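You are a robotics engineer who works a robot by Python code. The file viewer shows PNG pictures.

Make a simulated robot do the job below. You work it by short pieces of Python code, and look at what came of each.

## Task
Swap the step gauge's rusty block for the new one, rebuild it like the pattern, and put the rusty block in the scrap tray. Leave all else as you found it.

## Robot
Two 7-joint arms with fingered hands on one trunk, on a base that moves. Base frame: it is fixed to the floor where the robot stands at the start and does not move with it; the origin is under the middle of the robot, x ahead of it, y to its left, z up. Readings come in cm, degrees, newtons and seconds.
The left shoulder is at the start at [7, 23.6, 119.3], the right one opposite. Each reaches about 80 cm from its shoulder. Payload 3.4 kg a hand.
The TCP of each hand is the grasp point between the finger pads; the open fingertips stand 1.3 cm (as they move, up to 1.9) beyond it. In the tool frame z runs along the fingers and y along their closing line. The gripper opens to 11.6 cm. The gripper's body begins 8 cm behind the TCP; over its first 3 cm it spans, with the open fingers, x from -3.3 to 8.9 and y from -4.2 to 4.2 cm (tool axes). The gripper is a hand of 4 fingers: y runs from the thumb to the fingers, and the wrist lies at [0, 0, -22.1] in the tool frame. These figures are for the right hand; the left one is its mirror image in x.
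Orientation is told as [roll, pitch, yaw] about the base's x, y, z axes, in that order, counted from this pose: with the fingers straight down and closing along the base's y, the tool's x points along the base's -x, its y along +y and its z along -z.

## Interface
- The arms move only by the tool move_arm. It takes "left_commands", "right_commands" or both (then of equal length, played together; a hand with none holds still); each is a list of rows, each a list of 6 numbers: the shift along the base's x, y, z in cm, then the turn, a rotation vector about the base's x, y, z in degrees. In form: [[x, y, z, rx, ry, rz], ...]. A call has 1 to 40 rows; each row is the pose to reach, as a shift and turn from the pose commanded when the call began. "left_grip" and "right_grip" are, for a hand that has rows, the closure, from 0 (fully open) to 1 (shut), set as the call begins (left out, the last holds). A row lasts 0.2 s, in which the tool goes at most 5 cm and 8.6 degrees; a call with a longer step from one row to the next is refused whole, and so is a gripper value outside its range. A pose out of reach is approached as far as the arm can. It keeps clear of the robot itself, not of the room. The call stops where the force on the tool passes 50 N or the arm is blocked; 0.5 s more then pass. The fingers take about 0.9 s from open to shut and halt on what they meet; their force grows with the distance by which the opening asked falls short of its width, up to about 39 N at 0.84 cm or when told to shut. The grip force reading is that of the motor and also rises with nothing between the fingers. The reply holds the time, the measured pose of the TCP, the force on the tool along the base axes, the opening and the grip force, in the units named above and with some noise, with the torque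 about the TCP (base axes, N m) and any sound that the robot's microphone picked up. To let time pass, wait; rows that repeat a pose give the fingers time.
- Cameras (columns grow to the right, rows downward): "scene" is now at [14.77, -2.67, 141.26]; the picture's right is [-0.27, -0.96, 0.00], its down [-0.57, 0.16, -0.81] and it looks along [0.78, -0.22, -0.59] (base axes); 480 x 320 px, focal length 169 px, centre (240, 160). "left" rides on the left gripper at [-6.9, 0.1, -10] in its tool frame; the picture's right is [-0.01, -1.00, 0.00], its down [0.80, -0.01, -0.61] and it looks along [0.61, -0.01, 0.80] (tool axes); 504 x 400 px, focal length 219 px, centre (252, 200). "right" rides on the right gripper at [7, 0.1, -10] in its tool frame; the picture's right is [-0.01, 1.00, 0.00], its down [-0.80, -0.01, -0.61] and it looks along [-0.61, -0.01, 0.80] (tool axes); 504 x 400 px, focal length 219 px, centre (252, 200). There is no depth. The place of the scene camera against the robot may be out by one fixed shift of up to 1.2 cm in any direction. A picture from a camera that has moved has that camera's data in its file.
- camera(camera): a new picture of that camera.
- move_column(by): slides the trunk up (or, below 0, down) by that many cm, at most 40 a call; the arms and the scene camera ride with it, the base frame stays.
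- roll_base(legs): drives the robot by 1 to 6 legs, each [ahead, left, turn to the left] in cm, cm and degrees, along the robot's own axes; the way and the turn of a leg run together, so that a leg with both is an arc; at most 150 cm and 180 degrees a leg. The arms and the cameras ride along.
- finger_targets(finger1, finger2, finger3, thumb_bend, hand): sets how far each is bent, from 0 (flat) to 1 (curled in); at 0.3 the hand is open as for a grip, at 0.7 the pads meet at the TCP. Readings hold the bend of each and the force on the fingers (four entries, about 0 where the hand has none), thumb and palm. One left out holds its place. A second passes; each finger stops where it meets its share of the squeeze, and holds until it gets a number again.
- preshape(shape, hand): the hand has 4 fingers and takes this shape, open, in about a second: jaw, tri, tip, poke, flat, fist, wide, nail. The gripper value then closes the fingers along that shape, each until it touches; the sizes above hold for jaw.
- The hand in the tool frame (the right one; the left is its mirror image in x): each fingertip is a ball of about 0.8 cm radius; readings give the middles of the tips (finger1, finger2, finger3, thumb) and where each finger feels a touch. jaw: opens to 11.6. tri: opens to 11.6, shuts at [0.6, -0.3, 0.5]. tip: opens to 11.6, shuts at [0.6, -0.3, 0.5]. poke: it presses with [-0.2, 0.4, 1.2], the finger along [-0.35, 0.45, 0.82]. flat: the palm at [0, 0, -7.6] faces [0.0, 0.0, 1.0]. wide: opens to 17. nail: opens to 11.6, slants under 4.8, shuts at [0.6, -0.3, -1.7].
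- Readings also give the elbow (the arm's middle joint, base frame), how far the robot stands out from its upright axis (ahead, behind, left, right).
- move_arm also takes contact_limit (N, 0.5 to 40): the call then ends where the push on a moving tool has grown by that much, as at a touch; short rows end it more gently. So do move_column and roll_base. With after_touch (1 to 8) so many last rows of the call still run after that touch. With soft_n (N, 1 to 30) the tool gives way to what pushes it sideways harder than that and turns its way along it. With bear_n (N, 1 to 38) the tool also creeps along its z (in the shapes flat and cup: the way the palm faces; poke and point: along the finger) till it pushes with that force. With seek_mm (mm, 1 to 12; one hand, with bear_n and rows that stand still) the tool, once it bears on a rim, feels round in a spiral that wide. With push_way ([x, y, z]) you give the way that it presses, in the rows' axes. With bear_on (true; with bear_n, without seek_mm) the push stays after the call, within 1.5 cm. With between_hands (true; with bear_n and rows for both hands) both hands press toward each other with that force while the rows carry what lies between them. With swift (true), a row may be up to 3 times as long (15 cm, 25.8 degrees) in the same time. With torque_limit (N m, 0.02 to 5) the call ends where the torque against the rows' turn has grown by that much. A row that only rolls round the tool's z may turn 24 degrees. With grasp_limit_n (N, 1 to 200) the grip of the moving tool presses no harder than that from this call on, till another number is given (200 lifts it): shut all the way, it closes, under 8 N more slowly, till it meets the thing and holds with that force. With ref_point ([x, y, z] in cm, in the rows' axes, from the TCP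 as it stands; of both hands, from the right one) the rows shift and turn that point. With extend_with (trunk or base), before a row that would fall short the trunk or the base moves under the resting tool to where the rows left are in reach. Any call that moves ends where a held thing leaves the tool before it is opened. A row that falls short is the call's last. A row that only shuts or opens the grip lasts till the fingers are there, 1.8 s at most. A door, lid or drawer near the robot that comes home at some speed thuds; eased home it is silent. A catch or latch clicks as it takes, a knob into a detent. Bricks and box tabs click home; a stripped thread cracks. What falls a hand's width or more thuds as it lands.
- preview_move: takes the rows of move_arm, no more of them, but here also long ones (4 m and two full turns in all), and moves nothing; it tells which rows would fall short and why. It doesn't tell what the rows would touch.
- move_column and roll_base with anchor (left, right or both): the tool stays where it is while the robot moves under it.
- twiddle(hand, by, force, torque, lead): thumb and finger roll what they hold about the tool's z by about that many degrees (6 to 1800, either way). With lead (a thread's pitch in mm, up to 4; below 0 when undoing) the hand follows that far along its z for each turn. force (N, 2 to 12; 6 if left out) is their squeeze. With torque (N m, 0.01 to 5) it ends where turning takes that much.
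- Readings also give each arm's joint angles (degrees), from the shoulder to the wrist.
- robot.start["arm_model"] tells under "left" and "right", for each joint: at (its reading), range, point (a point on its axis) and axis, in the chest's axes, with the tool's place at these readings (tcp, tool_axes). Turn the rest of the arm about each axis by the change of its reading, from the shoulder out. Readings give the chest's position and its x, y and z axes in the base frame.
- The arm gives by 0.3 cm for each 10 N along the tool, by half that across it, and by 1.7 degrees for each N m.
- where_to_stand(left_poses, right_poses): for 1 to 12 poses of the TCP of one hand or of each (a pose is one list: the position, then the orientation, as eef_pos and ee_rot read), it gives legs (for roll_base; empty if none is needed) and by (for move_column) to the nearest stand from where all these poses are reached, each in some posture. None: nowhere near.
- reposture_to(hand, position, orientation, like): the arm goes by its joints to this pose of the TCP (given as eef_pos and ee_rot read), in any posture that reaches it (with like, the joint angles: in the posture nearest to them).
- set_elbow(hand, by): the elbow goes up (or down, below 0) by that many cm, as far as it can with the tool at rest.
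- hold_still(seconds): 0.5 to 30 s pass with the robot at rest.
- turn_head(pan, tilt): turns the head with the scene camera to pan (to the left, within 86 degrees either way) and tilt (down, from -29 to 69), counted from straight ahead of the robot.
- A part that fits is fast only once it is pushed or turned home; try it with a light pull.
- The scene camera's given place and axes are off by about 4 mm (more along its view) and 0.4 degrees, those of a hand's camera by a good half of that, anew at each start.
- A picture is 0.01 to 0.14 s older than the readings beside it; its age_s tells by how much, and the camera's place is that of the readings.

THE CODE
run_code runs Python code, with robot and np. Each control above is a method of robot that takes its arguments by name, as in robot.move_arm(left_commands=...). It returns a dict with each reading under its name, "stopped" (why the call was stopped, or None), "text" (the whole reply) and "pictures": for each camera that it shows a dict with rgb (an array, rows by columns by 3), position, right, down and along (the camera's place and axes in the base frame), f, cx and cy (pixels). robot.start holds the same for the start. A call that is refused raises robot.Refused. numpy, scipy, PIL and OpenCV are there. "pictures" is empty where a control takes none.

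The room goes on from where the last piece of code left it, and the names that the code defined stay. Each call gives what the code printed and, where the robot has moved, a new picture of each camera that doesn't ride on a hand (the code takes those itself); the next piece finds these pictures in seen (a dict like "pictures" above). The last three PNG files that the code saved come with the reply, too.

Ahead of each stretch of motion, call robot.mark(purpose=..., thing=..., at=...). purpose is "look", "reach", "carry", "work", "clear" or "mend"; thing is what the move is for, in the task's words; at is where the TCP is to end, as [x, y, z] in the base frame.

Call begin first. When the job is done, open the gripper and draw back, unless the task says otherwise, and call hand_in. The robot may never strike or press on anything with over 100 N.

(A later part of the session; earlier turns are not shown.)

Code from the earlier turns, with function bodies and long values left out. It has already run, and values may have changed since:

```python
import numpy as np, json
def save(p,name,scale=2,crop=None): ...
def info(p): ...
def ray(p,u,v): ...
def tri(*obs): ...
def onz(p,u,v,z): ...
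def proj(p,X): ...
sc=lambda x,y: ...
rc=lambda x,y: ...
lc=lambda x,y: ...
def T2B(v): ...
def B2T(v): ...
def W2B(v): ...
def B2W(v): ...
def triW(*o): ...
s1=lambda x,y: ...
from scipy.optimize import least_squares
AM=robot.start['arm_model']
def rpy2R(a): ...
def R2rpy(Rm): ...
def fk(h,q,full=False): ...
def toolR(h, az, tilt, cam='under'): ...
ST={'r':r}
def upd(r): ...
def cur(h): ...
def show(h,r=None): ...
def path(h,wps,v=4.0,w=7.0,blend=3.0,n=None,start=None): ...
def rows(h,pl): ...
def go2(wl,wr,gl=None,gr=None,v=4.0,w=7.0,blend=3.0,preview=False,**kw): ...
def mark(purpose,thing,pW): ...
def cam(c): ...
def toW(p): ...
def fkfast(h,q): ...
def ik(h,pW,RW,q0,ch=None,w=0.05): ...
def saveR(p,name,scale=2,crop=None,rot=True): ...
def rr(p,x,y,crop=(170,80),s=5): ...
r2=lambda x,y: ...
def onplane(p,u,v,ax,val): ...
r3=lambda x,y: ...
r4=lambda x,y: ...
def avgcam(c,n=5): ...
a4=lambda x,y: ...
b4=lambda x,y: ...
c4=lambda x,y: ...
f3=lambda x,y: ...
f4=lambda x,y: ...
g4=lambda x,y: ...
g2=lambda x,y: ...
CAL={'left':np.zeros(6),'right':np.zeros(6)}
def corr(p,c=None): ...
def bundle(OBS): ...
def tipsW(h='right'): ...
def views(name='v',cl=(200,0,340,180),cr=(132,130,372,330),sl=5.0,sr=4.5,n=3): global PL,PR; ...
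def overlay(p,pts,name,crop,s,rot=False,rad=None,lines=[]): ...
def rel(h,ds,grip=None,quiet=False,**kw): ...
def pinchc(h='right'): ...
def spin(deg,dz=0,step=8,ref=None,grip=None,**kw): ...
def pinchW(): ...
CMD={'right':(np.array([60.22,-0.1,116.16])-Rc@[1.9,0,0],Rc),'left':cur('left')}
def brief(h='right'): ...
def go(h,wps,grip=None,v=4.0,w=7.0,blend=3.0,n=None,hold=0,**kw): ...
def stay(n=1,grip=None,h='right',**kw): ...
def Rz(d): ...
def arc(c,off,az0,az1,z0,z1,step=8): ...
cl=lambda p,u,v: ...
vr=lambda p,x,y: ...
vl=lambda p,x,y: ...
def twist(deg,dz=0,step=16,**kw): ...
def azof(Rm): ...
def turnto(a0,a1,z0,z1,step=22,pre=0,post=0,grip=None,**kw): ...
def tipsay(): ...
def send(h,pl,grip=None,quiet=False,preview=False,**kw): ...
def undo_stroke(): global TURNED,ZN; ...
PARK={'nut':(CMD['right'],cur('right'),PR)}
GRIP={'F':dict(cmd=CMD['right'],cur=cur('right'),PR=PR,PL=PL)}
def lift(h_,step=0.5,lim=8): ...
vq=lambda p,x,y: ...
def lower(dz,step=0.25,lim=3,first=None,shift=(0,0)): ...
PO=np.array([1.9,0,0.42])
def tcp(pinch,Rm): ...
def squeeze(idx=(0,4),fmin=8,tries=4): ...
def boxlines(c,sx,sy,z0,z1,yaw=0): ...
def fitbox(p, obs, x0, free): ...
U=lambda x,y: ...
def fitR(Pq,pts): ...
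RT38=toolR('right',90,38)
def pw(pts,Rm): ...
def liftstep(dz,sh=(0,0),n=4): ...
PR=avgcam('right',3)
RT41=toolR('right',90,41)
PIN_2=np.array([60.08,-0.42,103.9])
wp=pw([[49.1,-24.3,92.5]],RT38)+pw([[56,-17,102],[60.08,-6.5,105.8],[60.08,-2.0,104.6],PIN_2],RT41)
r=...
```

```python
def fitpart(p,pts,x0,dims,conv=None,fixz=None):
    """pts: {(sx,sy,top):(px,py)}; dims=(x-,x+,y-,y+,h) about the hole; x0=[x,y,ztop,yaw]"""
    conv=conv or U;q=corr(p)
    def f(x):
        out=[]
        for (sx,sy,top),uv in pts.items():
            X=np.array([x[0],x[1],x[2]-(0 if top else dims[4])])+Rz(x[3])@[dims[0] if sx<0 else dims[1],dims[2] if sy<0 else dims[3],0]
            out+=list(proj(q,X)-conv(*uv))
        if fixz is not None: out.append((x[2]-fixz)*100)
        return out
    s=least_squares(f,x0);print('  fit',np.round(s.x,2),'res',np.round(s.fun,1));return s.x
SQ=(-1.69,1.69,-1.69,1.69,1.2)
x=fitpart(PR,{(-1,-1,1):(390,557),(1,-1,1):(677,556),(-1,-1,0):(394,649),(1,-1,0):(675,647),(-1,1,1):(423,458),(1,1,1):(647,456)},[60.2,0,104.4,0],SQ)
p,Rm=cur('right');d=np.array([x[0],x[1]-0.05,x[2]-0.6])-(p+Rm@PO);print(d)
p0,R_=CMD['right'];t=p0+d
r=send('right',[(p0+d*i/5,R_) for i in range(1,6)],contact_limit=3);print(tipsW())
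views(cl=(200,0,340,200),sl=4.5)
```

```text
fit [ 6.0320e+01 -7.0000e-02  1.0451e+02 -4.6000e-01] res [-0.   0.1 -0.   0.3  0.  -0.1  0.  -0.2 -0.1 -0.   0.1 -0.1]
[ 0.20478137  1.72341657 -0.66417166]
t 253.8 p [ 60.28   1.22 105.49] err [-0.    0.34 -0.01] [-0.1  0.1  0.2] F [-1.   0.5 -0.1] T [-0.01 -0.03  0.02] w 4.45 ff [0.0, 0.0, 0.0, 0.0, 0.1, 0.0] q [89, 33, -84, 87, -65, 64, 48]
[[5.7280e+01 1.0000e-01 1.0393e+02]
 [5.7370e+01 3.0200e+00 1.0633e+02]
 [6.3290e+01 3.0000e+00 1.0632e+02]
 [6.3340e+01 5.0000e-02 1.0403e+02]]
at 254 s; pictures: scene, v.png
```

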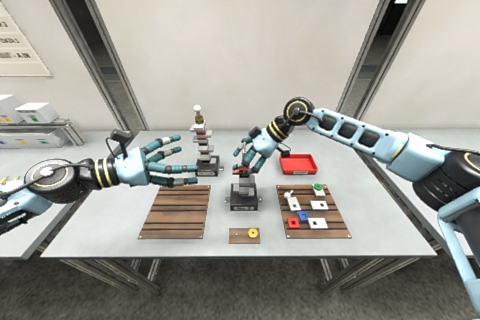

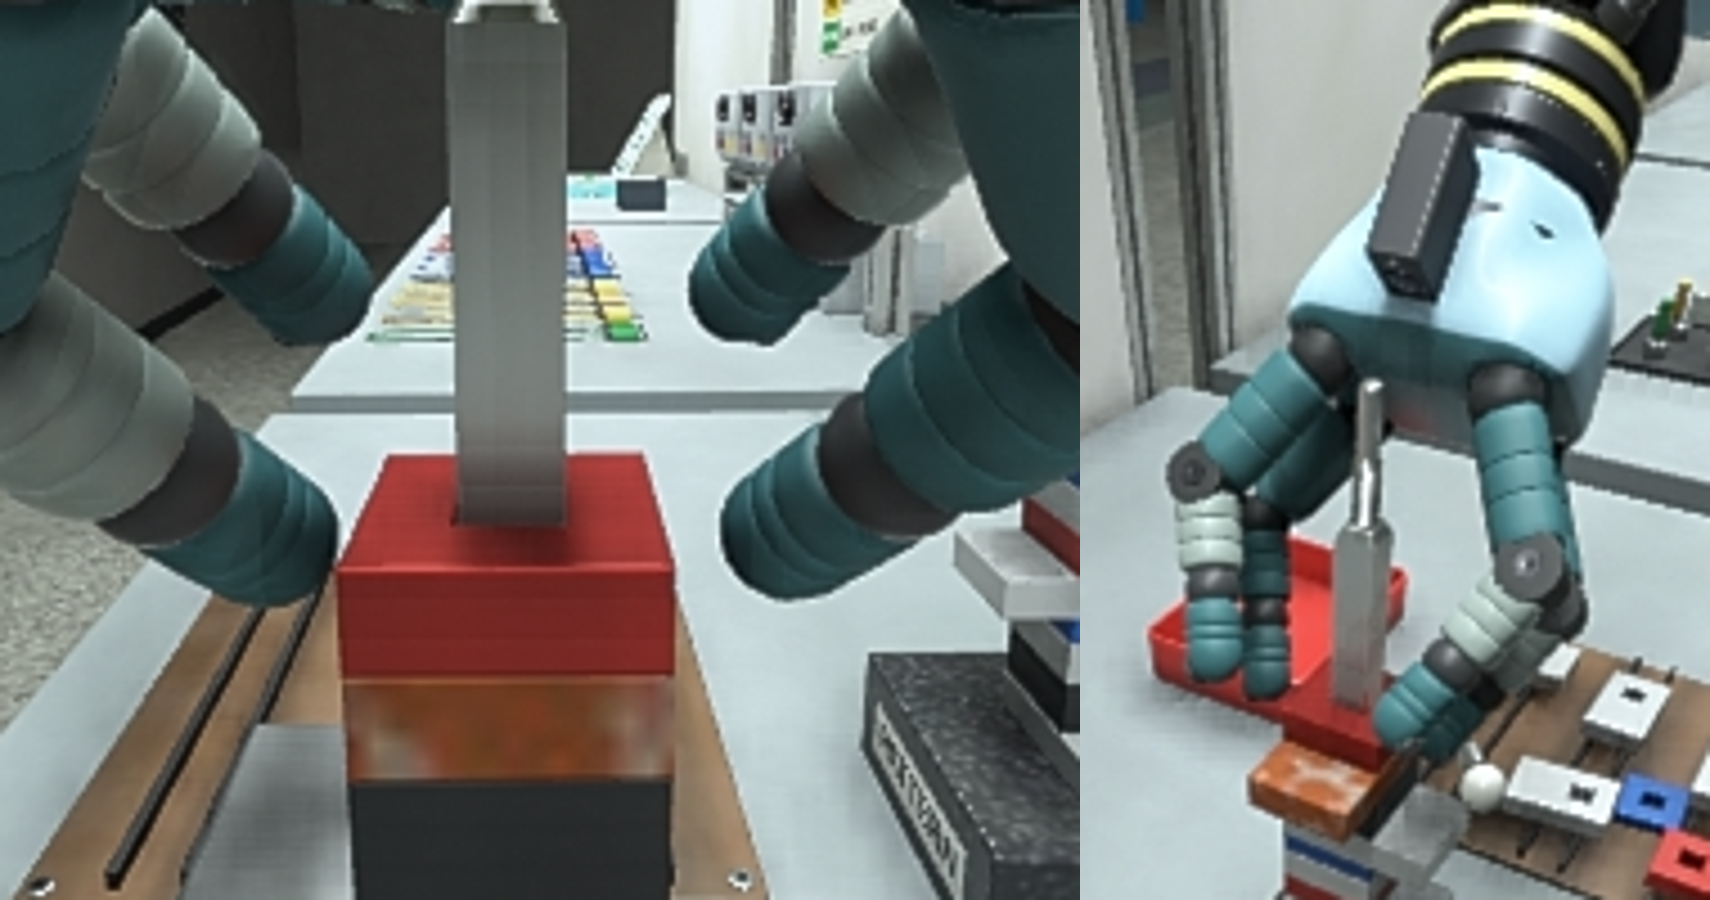

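```python
p,Rm=cur('right')
def topx(X): u=proj(corr(PR),X);return np.round([(504-u[0]-132)*4.5,(400-u[1]-130)*4.5],1)
print(topx(p+Rm@[1.9,0,.5]),topx(p+Rm@[-1.9,0,.5]))
e=(529-topx(p+Rm@[1.9,0,.5])[0])/4.5/218.8*11.4;CAL['right'][0]+=e;print(e,topx(p+Rm@[1.9,0,.5]),topx(p+Rm@[-1.9,0,.5]))
x=fitpart(PR,{(-1,-1,1):(337,570),(1,-1,1):(675,569),(-1,-1,0):(343,678),(1,-1,0):(674,675),(-1,1,1):(389,455),(1,1,1):(642,454)},[60.2,0,104.4,0],SQ)
d=np.array([x[0],x[1],x[2]-0.6])-(p+Rm@PO);print(d)
p0,R_=CMD['right']
r=send('right',[(p0+[d[0]*0.9,0,d[2]*0.7],R_)]*2,quiet=True)
r=stay(6,grip=1,grasp_limit_n=20);ok=squeeze(fmin=12,tries=2);brief();tipsay()
views('v0',cl=(200,0,340,200),sl=4.5);GRIP['r2']=dict(cmd=CMD['right'],cur=cur('right'),PR=PR,PL=PL)
if ok:
    mark('carry','second red spacer',tcp([49.1,-31.3,87.9],RT41))
    r=liftstep(2.0,n=6);tipsay()
    views(cl=(200,0,340,200),sl=4.5)
```

```text
[520.1 538.2] [520.6 287.1]
0.10304692260816549 [528.9 538.2] [527.9 287.1]
  fit [ 60.08   0.14 104.3   -0.49] res [-0.1  0.  -0.1  0.2 -0.1 -0.1  0.2 -0.4  0.   0.1  0.   0.1]
[-0.19973642  0.07663687 -0.23222469]
t 256.8 p [ 60.21   1.05 105.34] err [0.1  0.17 0.  ] [-0.1 -0.   0.1] F [-0.2  0.2 -0. ] T [ 0.01 -0.02  0.  ] w 1.9 ff [6.6, 0.1, 0.0, 0.0, 6.2, 0.1] q [89, 34, -84, 87, -65, 63, 48]
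t 257.3 p [ 60.2    1.17 105.32] err [ 0.1   0.29 -0.02] [-0.1  0.1  0.2] F [-0.7  0.4  0.4] T [ 0.    0.   -0.05] w 1.88 ff [18.1, 0.0, 0.0, 0.1, 17.6, 0.0] q [89, 34, -84, 87, -65, 63, 48]
   tips [[1.97, 2.16, 0.47], [-1.89, 0.4, 0.43], [-1.85, -0.5, 0.4], [1.8, -2.19, 0.45]] touch [[1.87, 1.73, 0.48], None, None, [1.77, -1.78, 0.42]]
t 259.0 p [ 60.22   1.14 107.38] err [0.11 0.25 0.04] [-0.1 -0.   0.1] F [-0.3 -0.  -0.4] T [-0.01  0.03 -0.01] w 1.88 ff [18.2, 0.0, 0.0, 0.0, 17.8, 0.0] q [90, 33, -82, 87, -64, 65, 49]
   tips [[1.97, 2.16, 0.47], [-1.89, 0.4, 0.43], [-1.85, -0.5, 0.4], [1.8, -2.19, 0.45]] touch [[1.91, 1.72, 0.44], None, None, [1.72, -1.71, 0.47]]
at 259 s; pictures: scene, v0.png, v.png
```

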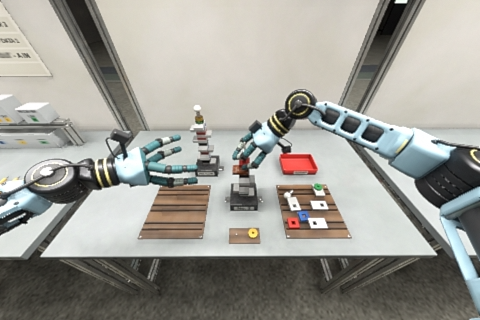

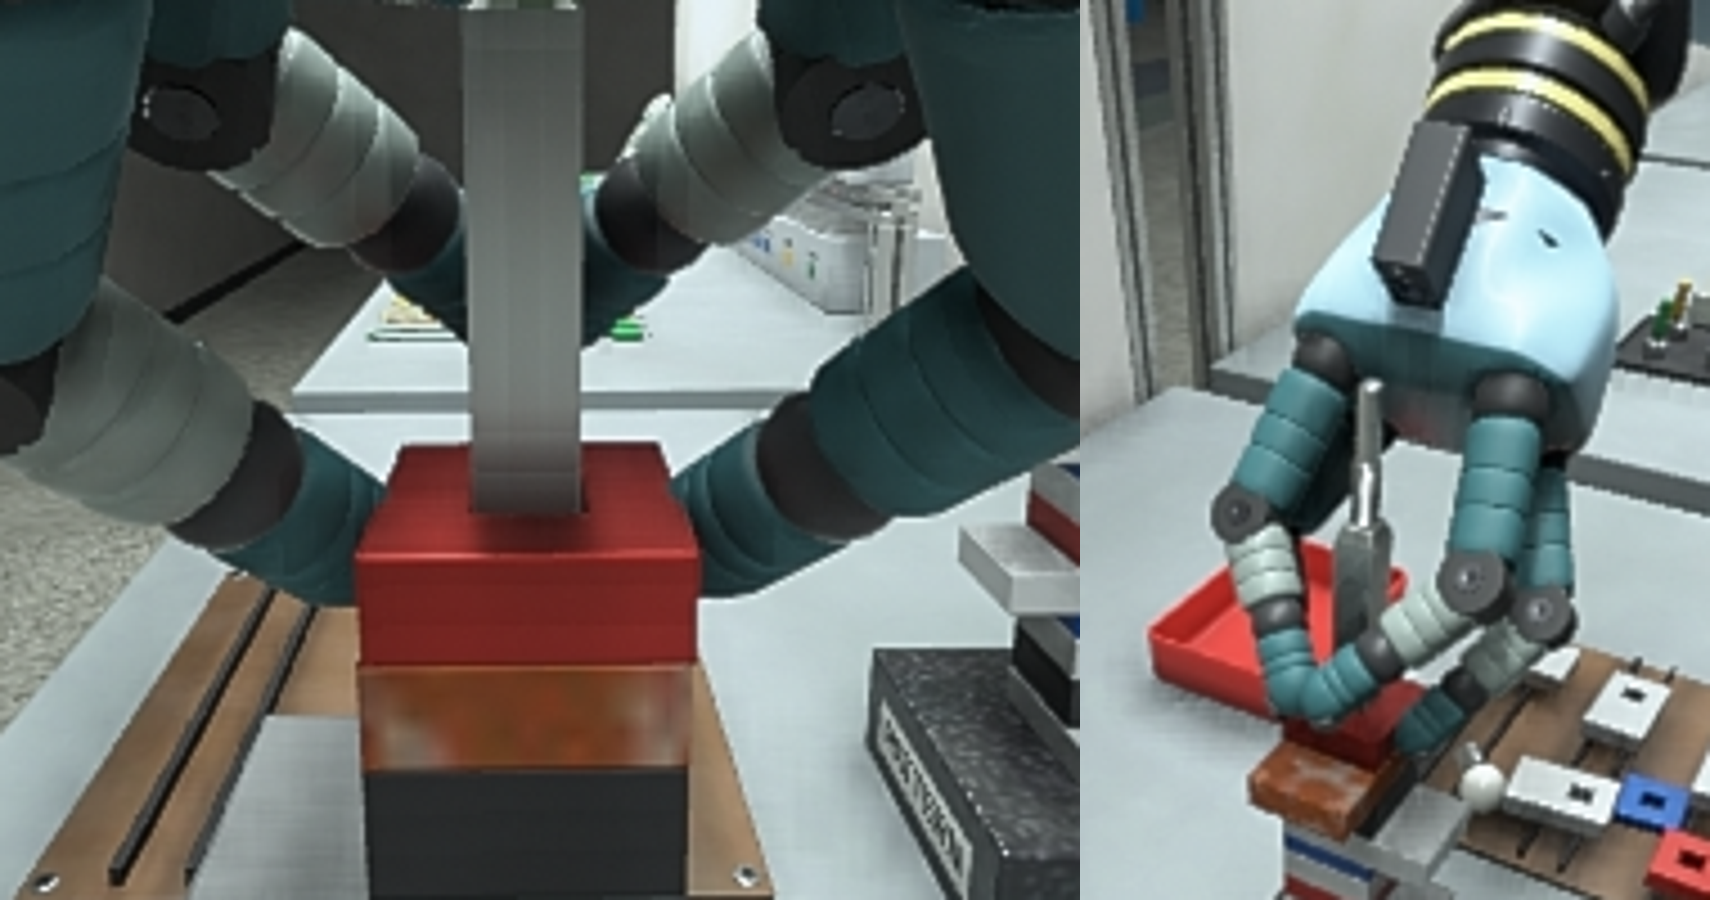

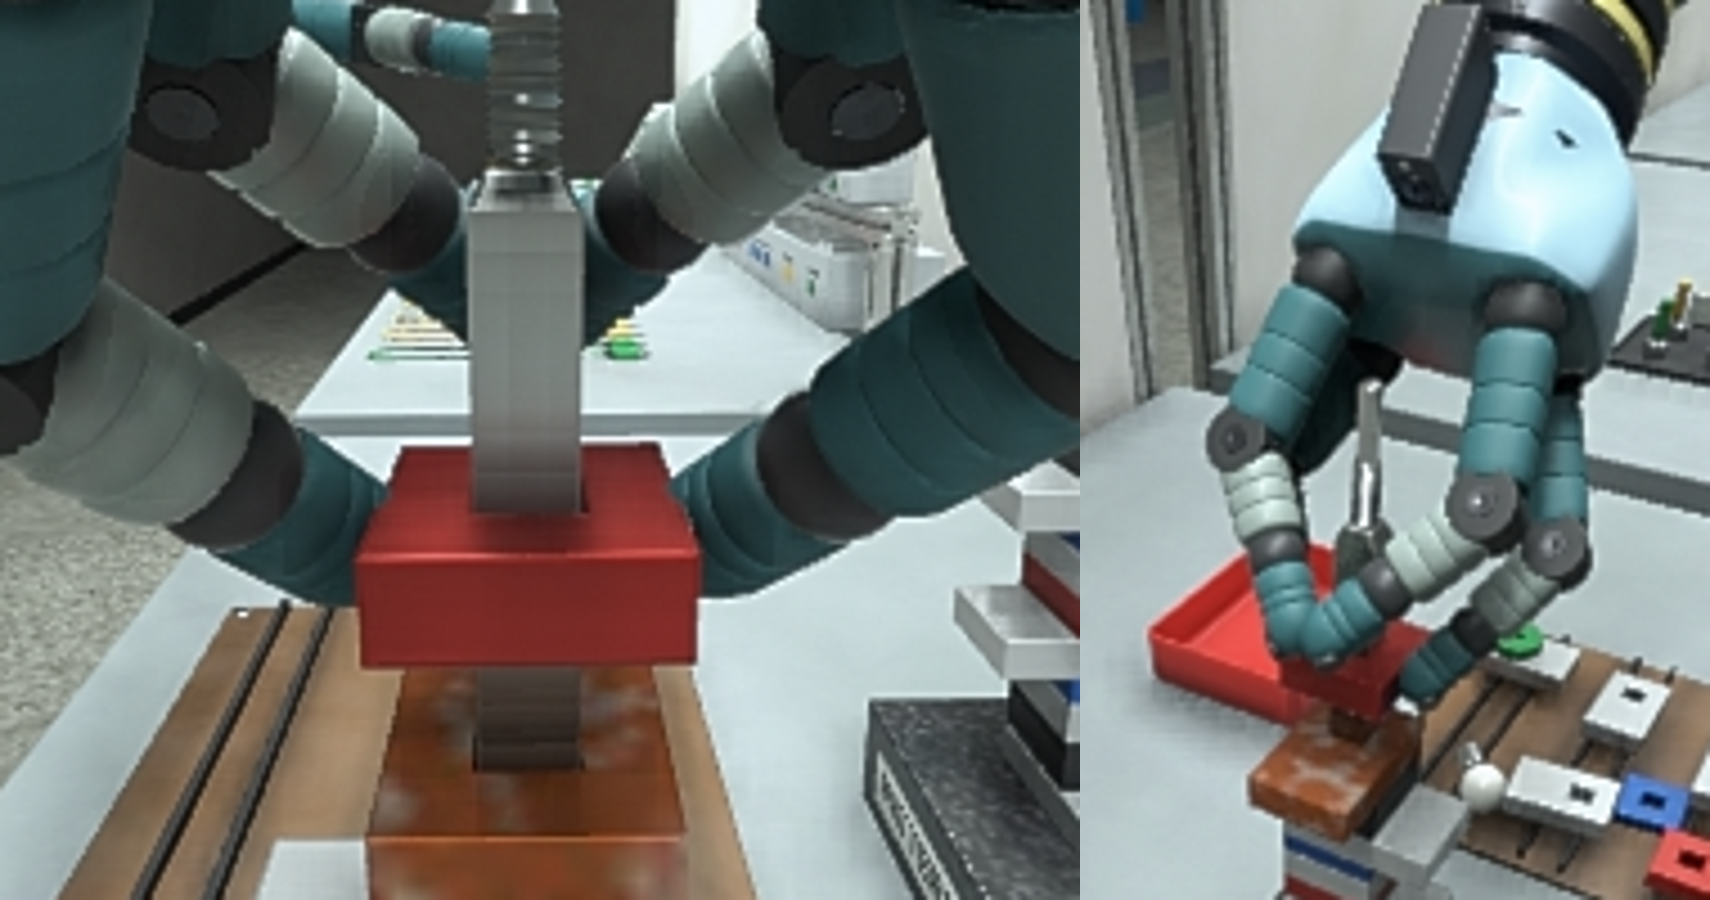

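```python
import inspect
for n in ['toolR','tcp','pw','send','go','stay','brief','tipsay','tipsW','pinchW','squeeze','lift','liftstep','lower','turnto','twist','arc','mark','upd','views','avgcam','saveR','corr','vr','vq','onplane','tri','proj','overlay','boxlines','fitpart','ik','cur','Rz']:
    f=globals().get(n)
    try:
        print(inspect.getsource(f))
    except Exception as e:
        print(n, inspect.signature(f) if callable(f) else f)
print(PO, CMD)
print({k:list(v.keys()) if isinstance(v,dict) else v for k,v in GRIP.items()})
print(PARK)
views('v')
```

```text
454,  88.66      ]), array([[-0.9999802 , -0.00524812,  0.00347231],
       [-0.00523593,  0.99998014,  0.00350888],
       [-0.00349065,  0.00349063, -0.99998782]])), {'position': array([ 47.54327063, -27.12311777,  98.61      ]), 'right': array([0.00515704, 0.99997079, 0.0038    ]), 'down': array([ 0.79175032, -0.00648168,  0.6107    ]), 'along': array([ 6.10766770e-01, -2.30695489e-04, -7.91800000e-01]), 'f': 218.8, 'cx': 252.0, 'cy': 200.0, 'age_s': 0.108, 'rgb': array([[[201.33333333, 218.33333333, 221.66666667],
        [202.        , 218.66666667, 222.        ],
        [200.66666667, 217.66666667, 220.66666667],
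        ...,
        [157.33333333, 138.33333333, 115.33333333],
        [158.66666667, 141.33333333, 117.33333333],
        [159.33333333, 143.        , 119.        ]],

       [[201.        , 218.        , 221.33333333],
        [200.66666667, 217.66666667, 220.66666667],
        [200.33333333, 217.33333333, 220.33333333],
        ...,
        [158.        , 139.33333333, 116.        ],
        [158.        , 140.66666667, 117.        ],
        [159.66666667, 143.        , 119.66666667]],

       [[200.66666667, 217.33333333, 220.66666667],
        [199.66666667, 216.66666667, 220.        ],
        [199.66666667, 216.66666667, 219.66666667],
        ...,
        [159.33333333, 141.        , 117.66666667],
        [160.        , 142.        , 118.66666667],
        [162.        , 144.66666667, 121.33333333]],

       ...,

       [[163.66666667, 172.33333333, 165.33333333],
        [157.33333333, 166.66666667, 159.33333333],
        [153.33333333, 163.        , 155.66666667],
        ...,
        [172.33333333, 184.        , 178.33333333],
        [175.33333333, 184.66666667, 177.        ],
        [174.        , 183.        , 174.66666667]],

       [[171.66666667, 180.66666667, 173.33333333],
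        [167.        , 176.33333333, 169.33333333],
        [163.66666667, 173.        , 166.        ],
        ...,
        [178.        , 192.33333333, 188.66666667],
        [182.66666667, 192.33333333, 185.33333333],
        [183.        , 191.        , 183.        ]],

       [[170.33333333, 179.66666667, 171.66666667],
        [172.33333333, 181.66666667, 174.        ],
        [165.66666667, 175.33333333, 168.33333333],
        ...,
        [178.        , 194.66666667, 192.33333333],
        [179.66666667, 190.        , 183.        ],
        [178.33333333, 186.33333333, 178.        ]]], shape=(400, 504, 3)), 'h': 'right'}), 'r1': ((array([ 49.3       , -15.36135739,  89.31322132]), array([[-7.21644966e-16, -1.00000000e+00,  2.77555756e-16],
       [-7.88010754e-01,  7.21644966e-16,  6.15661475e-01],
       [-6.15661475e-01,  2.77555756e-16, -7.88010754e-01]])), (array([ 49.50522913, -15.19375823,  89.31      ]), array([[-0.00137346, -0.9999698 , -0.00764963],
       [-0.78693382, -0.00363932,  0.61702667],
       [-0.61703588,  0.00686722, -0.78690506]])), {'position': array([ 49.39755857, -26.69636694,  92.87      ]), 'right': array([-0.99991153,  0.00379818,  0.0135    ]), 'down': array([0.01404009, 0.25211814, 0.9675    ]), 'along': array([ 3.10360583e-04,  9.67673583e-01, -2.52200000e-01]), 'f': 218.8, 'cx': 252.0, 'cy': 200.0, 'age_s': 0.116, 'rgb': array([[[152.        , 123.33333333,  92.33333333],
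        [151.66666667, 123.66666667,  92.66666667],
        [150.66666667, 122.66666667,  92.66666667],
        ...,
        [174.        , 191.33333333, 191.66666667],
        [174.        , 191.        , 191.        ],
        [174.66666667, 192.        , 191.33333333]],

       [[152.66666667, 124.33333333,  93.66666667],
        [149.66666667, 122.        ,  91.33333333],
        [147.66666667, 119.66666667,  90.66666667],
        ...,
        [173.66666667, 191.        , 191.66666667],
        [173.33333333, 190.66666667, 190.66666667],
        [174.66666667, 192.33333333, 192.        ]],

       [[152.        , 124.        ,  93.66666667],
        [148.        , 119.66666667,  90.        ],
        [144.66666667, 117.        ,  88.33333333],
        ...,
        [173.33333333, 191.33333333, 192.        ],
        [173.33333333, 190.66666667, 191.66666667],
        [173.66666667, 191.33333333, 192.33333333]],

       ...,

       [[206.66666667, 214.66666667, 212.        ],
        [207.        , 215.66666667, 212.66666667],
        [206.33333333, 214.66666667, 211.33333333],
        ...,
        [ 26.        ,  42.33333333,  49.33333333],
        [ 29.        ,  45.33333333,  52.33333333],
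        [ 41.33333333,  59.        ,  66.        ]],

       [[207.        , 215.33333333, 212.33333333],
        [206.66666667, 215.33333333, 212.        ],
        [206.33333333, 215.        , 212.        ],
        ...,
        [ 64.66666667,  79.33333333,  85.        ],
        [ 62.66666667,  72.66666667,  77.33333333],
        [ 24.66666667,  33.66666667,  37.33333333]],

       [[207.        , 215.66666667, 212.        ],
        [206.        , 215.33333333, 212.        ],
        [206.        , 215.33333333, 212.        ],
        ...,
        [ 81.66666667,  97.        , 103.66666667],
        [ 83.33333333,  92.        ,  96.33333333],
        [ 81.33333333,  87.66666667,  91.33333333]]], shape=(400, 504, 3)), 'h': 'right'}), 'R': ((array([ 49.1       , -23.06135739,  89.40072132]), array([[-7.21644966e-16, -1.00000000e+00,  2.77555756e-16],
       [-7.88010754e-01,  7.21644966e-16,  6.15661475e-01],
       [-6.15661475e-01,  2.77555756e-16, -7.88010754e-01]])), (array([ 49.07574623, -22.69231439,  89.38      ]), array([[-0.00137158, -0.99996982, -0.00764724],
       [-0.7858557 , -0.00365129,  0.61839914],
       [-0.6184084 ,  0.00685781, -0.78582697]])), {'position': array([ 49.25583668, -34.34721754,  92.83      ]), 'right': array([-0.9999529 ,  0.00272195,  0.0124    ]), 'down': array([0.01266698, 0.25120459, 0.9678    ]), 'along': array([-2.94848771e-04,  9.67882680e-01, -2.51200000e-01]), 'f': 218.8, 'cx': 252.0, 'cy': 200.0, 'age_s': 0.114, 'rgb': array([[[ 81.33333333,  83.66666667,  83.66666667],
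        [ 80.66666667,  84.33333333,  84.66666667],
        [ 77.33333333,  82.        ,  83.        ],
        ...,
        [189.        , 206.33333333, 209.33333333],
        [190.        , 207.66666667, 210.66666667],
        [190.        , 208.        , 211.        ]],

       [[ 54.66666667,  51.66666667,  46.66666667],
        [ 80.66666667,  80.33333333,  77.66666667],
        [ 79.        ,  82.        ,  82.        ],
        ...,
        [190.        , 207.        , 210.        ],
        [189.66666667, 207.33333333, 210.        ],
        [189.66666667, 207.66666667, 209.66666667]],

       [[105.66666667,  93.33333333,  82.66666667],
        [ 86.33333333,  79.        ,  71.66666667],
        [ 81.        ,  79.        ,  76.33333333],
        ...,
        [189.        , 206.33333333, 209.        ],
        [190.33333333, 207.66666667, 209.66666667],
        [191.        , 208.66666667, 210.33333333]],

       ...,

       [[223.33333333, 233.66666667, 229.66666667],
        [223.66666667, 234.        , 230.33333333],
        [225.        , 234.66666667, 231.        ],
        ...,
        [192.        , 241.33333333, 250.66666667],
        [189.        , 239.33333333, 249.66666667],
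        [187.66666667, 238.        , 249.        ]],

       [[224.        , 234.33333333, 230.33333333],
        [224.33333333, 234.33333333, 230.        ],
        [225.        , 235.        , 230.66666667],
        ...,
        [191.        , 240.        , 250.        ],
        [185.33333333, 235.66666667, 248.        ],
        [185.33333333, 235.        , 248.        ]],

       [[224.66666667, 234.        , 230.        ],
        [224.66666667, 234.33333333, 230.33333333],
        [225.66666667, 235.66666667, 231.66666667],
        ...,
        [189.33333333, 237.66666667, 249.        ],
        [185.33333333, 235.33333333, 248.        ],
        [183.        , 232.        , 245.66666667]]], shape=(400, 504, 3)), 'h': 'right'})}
at 259 s; pictures: v.png
```

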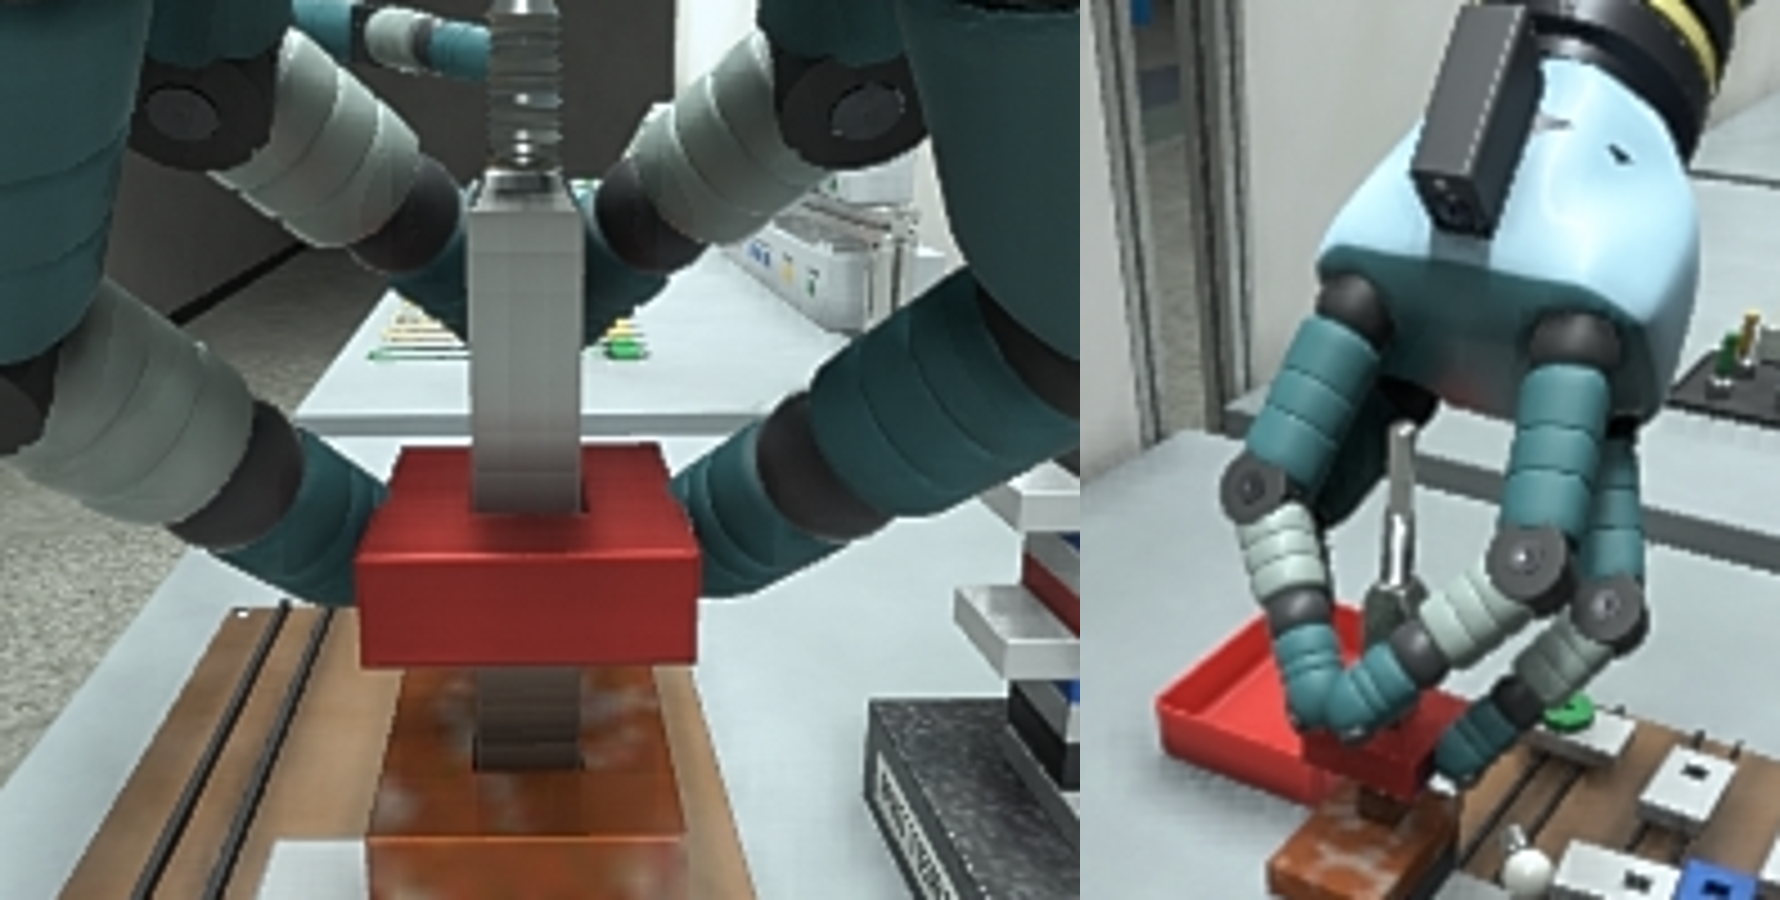

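```python
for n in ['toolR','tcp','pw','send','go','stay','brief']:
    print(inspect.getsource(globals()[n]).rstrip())
brief(ST['r']) if False else None
print(ST['r']['text'])
for k in ['F','L','R','r1','r2']:
    g=GRIP[k];print(k,np.round(g['cmd'][0],2),np.round(g['cur'][0],2),type(g.get('up')))
for k in PARK:
    v=PARK[k];print(k,type(v),len(v))
```

```text
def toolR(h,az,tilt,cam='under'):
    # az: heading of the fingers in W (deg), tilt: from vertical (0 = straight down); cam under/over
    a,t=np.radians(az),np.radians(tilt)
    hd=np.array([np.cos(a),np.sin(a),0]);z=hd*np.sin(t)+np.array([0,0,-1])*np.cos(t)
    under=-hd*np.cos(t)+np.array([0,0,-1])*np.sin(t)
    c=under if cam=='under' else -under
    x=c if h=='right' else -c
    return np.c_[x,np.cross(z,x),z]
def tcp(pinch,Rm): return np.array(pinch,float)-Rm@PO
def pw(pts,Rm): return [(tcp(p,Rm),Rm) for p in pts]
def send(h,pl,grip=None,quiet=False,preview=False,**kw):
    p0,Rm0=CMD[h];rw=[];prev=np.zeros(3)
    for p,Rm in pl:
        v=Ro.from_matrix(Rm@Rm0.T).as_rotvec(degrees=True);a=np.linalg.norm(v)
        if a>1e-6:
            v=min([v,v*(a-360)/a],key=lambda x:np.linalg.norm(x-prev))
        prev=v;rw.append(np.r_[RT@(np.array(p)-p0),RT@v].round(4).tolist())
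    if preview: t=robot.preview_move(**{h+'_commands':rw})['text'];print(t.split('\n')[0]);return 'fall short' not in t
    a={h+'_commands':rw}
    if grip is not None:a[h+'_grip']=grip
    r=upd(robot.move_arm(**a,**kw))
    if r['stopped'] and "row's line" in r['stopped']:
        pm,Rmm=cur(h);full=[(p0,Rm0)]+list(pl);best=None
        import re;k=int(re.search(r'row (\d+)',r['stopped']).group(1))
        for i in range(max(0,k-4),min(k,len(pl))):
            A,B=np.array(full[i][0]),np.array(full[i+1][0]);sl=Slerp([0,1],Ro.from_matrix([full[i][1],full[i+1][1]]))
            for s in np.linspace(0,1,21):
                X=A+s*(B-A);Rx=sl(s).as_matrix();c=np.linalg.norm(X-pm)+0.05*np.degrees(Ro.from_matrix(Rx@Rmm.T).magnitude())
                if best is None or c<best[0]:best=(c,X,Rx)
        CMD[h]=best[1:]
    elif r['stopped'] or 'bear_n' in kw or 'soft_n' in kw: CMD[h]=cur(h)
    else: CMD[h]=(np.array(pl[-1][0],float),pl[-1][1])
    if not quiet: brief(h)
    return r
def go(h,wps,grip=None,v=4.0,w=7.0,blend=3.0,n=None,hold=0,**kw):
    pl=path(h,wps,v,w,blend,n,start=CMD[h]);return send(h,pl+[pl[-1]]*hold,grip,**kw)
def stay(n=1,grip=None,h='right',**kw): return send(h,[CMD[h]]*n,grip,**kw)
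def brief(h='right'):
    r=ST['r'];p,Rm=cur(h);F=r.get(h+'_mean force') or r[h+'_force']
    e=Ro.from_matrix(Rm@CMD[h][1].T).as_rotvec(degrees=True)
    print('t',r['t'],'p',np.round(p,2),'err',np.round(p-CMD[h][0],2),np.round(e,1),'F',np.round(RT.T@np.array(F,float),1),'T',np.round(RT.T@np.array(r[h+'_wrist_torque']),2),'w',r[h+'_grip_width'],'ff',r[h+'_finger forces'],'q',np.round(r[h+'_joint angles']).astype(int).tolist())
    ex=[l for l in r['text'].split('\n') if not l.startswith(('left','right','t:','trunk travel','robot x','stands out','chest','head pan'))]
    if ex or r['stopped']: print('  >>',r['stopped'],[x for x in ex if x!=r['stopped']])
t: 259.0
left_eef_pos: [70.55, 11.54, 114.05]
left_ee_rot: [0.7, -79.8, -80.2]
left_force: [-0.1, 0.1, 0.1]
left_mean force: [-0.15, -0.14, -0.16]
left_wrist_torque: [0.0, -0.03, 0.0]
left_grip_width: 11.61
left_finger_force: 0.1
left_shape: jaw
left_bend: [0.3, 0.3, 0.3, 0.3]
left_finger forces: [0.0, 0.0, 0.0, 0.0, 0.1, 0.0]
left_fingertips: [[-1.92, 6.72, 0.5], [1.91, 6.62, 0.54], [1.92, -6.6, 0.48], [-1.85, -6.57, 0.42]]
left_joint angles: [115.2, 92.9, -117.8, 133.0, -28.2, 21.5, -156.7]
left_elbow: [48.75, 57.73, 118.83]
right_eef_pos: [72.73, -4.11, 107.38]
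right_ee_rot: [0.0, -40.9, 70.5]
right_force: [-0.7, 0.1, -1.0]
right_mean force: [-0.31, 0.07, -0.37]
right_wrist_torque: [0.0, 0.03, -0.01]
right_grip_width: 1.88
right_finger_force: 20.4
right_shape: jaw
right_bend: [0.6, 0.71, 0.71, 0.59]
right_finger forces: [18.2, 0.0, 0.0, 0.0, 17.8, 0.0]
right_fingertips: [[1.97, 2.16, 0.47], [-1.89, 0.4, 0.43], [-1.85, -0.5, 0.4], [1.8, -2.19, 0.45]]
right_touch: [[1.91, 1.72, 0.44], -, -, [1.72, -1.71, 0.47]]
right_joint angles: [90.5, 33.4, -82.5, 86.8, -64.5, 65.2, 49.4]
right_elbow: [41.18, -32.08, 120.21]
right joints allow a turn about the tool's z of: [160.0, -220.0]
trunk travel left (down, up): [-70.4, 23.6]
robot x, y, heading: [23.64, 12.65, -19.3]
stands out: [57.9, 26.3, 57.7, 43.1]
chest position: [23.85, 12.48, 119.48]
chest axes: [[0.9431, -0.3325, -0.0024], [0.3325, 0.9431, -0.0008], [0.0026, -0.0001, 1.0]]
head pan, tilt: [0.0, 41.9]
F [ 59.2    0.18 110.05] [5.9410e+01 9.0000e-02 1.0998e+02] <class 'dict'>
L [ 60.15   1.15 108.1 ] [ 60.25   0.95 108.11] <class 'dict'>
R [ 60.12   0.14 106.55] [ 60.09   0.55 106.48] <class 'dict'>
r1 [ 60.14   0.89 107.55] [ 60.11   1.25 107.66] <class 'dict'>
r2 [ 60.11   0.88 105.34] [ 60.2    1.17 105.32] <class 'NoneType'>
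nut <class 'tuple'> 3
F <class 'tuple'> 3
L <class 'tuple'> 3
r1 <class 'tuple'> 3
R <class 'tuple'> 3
at 259 s; pictures: none, as the robot has not moved
```

```python
r=liftstep(9.3,n=10)
views('v');GRIP['r2']['up']=dict(PR);tipsay()
```

```text
t 261.6 p [ 60.29   1.11 116.63] err [ 0.19  0.23 -0.01] [-0.1 -0.   0.1] F [-0.5  0.1 -0.2] T [0.02 0.01 0.02] w 1.88 ff [18.3, 0.1, 0.1, 0.1, 18.3, 0.0] q [99, 30, -78, 81, -60, 75, 53]
   tips [[1.97, 2.16, 0.47], [-1.89, 0.4, 0.43], [-1.85, -0.5, 0.4], [1.8, -2.19, 0.45]] touch [[1.81, 1.71, 0.36], None, None, [1.79, -1.7, 0.4]]
at 262 s; pictures: scene, v.png
```

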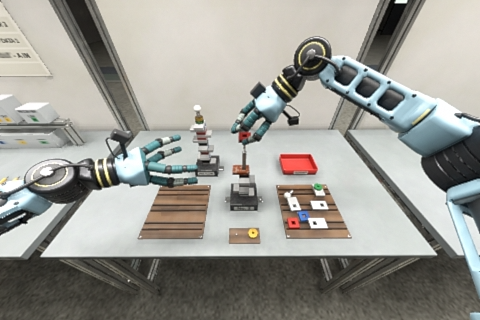

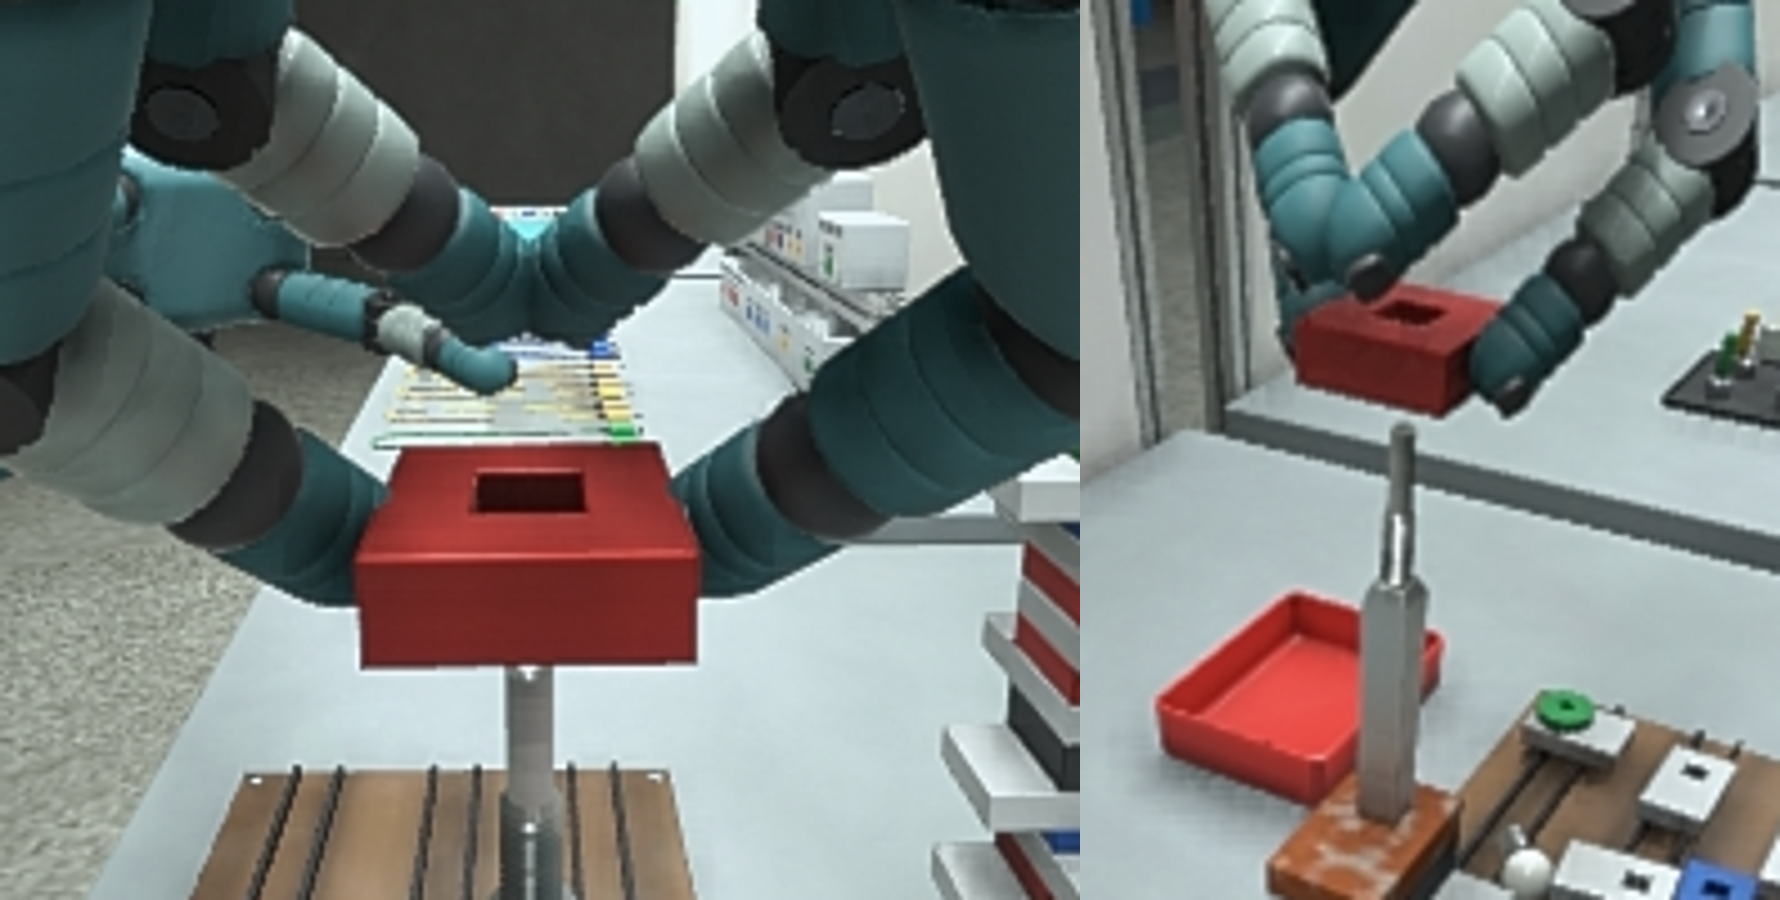

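```python
mark('carry','second red spacer',tcp((49.1,-30.8,87.9),RT41))
wp=pw([(58.5,-7,115.1),(52.5,-24,101),(49.1,-30.8,92),(49.1,-30.8,88.7)],RT41)
if go('right',wp,v=2.6,preview=True):
    go('right',wp,v=2.6,hold=1)
    views('v',cl=(260,110,390,230),sl=6,cr=(92,130,412,400),sr=3.3);tipsay()
```

```text
every row is in reach
t 267.1 p [ 49.14 -29.46  90.41] err [0.04 0.18 0.15] [-0.   0.1  0.2] F [ 0.2 -0.  -0.9] T [-0.01  0.02  0.  ] w 1.88 ff [18.8, 0.0, 0.1, 0.1, 18.8, 0.0] q [65, 83, -85, 100, -53, 64, 0]
   tips [[1.97, 2.16, 0.47], [-1.89, 0.4, 0.43], [-1.85, -0.5, 0.4], [1.8, -2.19, 0.45]] touch [[1.9, 1.68, 0.41], None, None, [1.75, -1.7, 0.46]]
at 267 s; pictures: scene, v.png
```

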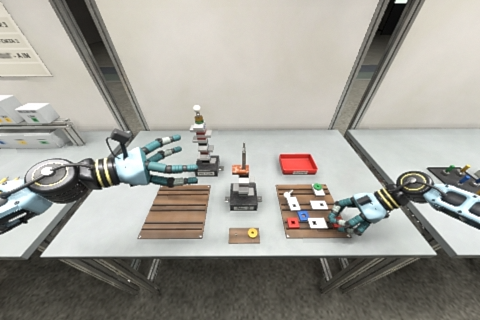

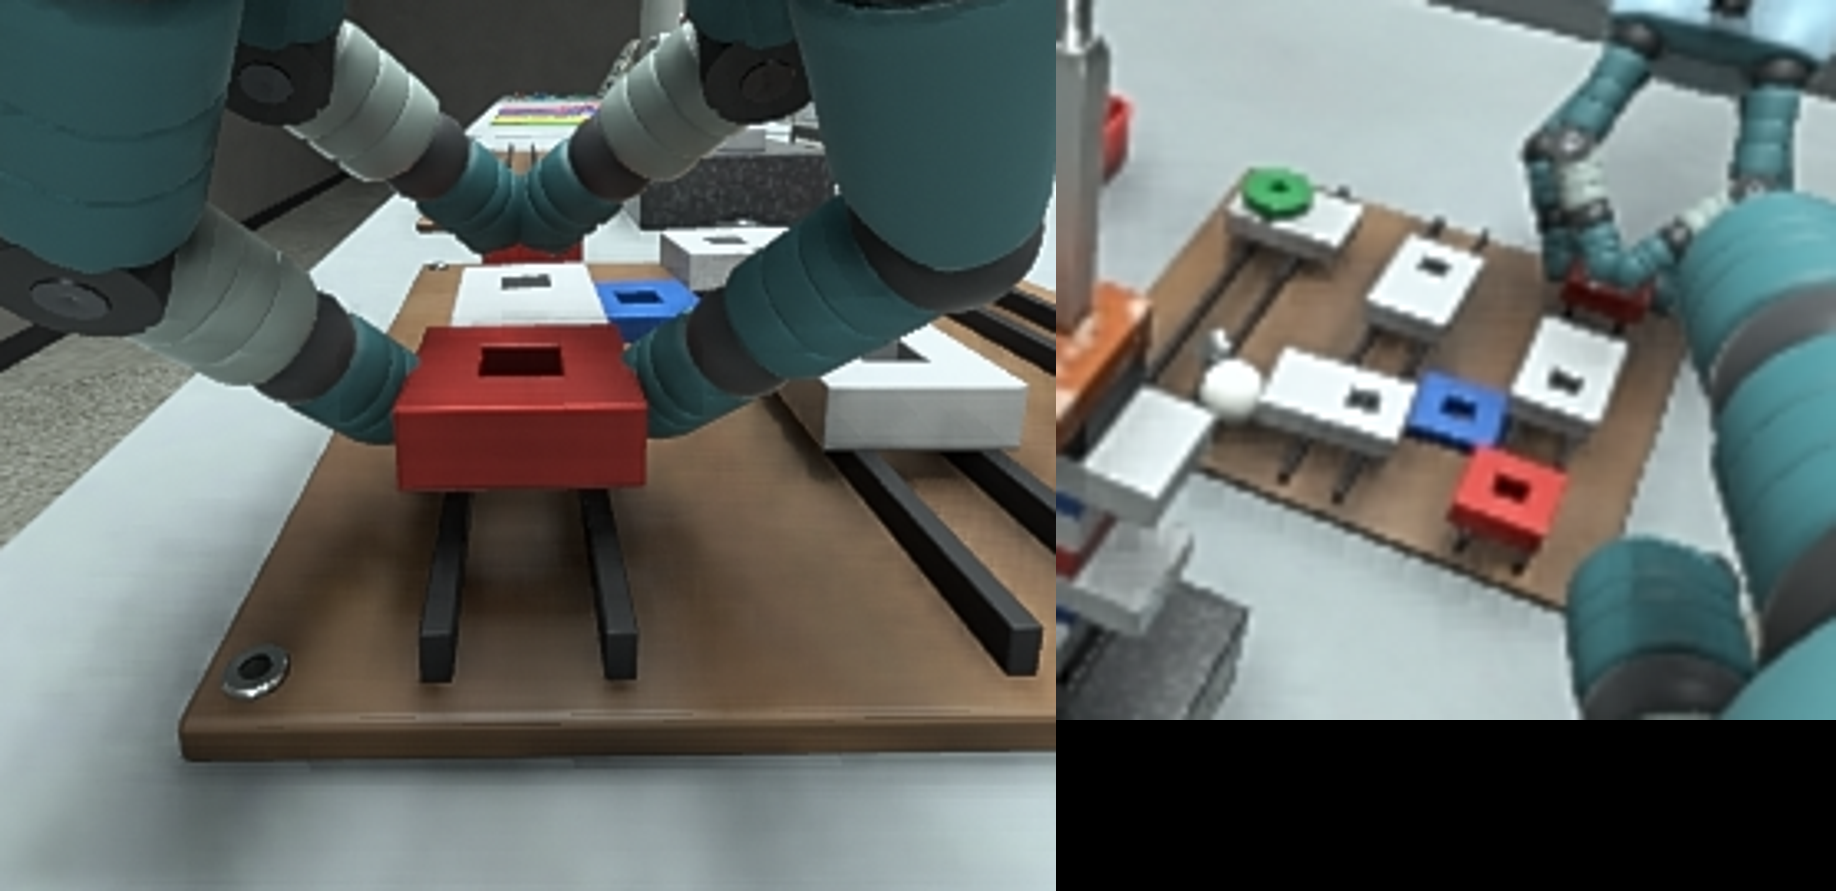

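```python
r=lower(1.4,step=0.25,lim=3,first=0.5)
PARK['r2']=(CMD['right'],cur('right'),None)
views('v',cl=(260,110,390,230),sl=6,cr=(92,130,412,400),sr=3.3);tipsay()
PARK['r2']=(CMD['right'],cur('right'),dict(PR))
print(pinchW())
q=ST['r']['right_joint angles']
CH=B2W(np.array(ST['r']['chest position']));print(CH)
for az,tl,P_ in [(90,41,(60.1,0.6,102.6)),(90,41,(77,-26,87)),(70,41,(77,-26,87)),(50,41,(77,-26,87)),(5,41,(56.6,-18.1,87.9)),(5,38,(56.6,-18.1,87.9)),(5,43,(56.6,-18.1,87.9))]:
    Rm=toolR('right',az,tl);print(az,tl,ik('right',tcp(P_,Rm),Rm,q))
print(AM['right']['range'])
```

```text
t 268.7 p [ 49.33 -29.32  89.44] err [0.23 0.32 0.  ] [-0.   0.1  0.2] F [0.  0.2 0.3] T [-0.01  0.02 -0.03] w 1.93 ff [20.0, 0.1, 0.1, 0.0, 20.1, 0.0] q [65, 82, -87, 99, -53, 63, -1]
  >> stopped in row 5 (right hand): the force on the tool changed by as much as was asked; the commanded pose now lies on the row's line, as far along as the tool got []
   tips [[1.97, 2.16, 0.47], [-1.89, 0.4, 0.43], [-1.85, -0.5, 0.4], [1.8, -2.19, 0.45]] touch [[1.87, 1.72, 0.38], None, None, [1.81, -1.69, 0.41]]
[ 49.35 -30.44  87.86]
[8.4500e+00 1.1000e-01 1.1992e+02]
90 41 ([84, 31, -80, 86, -70, 64, 49], 0.0, [40, -35, 118])
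90 41 ([75, 20, -74, 12, -63, 76, -14], 5.21, [41, -30, 114])
70 41 ([73, 20, -71, 12, -64, 69, 0], 2.13, [41, -30, 113])
50 41 ([68, 31, -69, 36, -73, 55, 29], 0.01, [39, -35, 111])
5 41 ([42, 58, -67, 126, 23, -69, -24], 0.01, [27, -45, 108])
5 38 ([28, 51, -49, 124, -156, 75, 144], 0.02, [26, -43, 104])
5 43 ([38, 58, -64, 126, 20, -68, -24], 0.01, [27, -45, 108])
[[-66.0, 170.0], [-23.0, 147.0], [-147.0, 147.0], [2.0, 144.0], [-164.0, 164.0], [-115.0, 115.0], [-172.0, 172.0]]
at 269 s; pictures: scene, v.png
```

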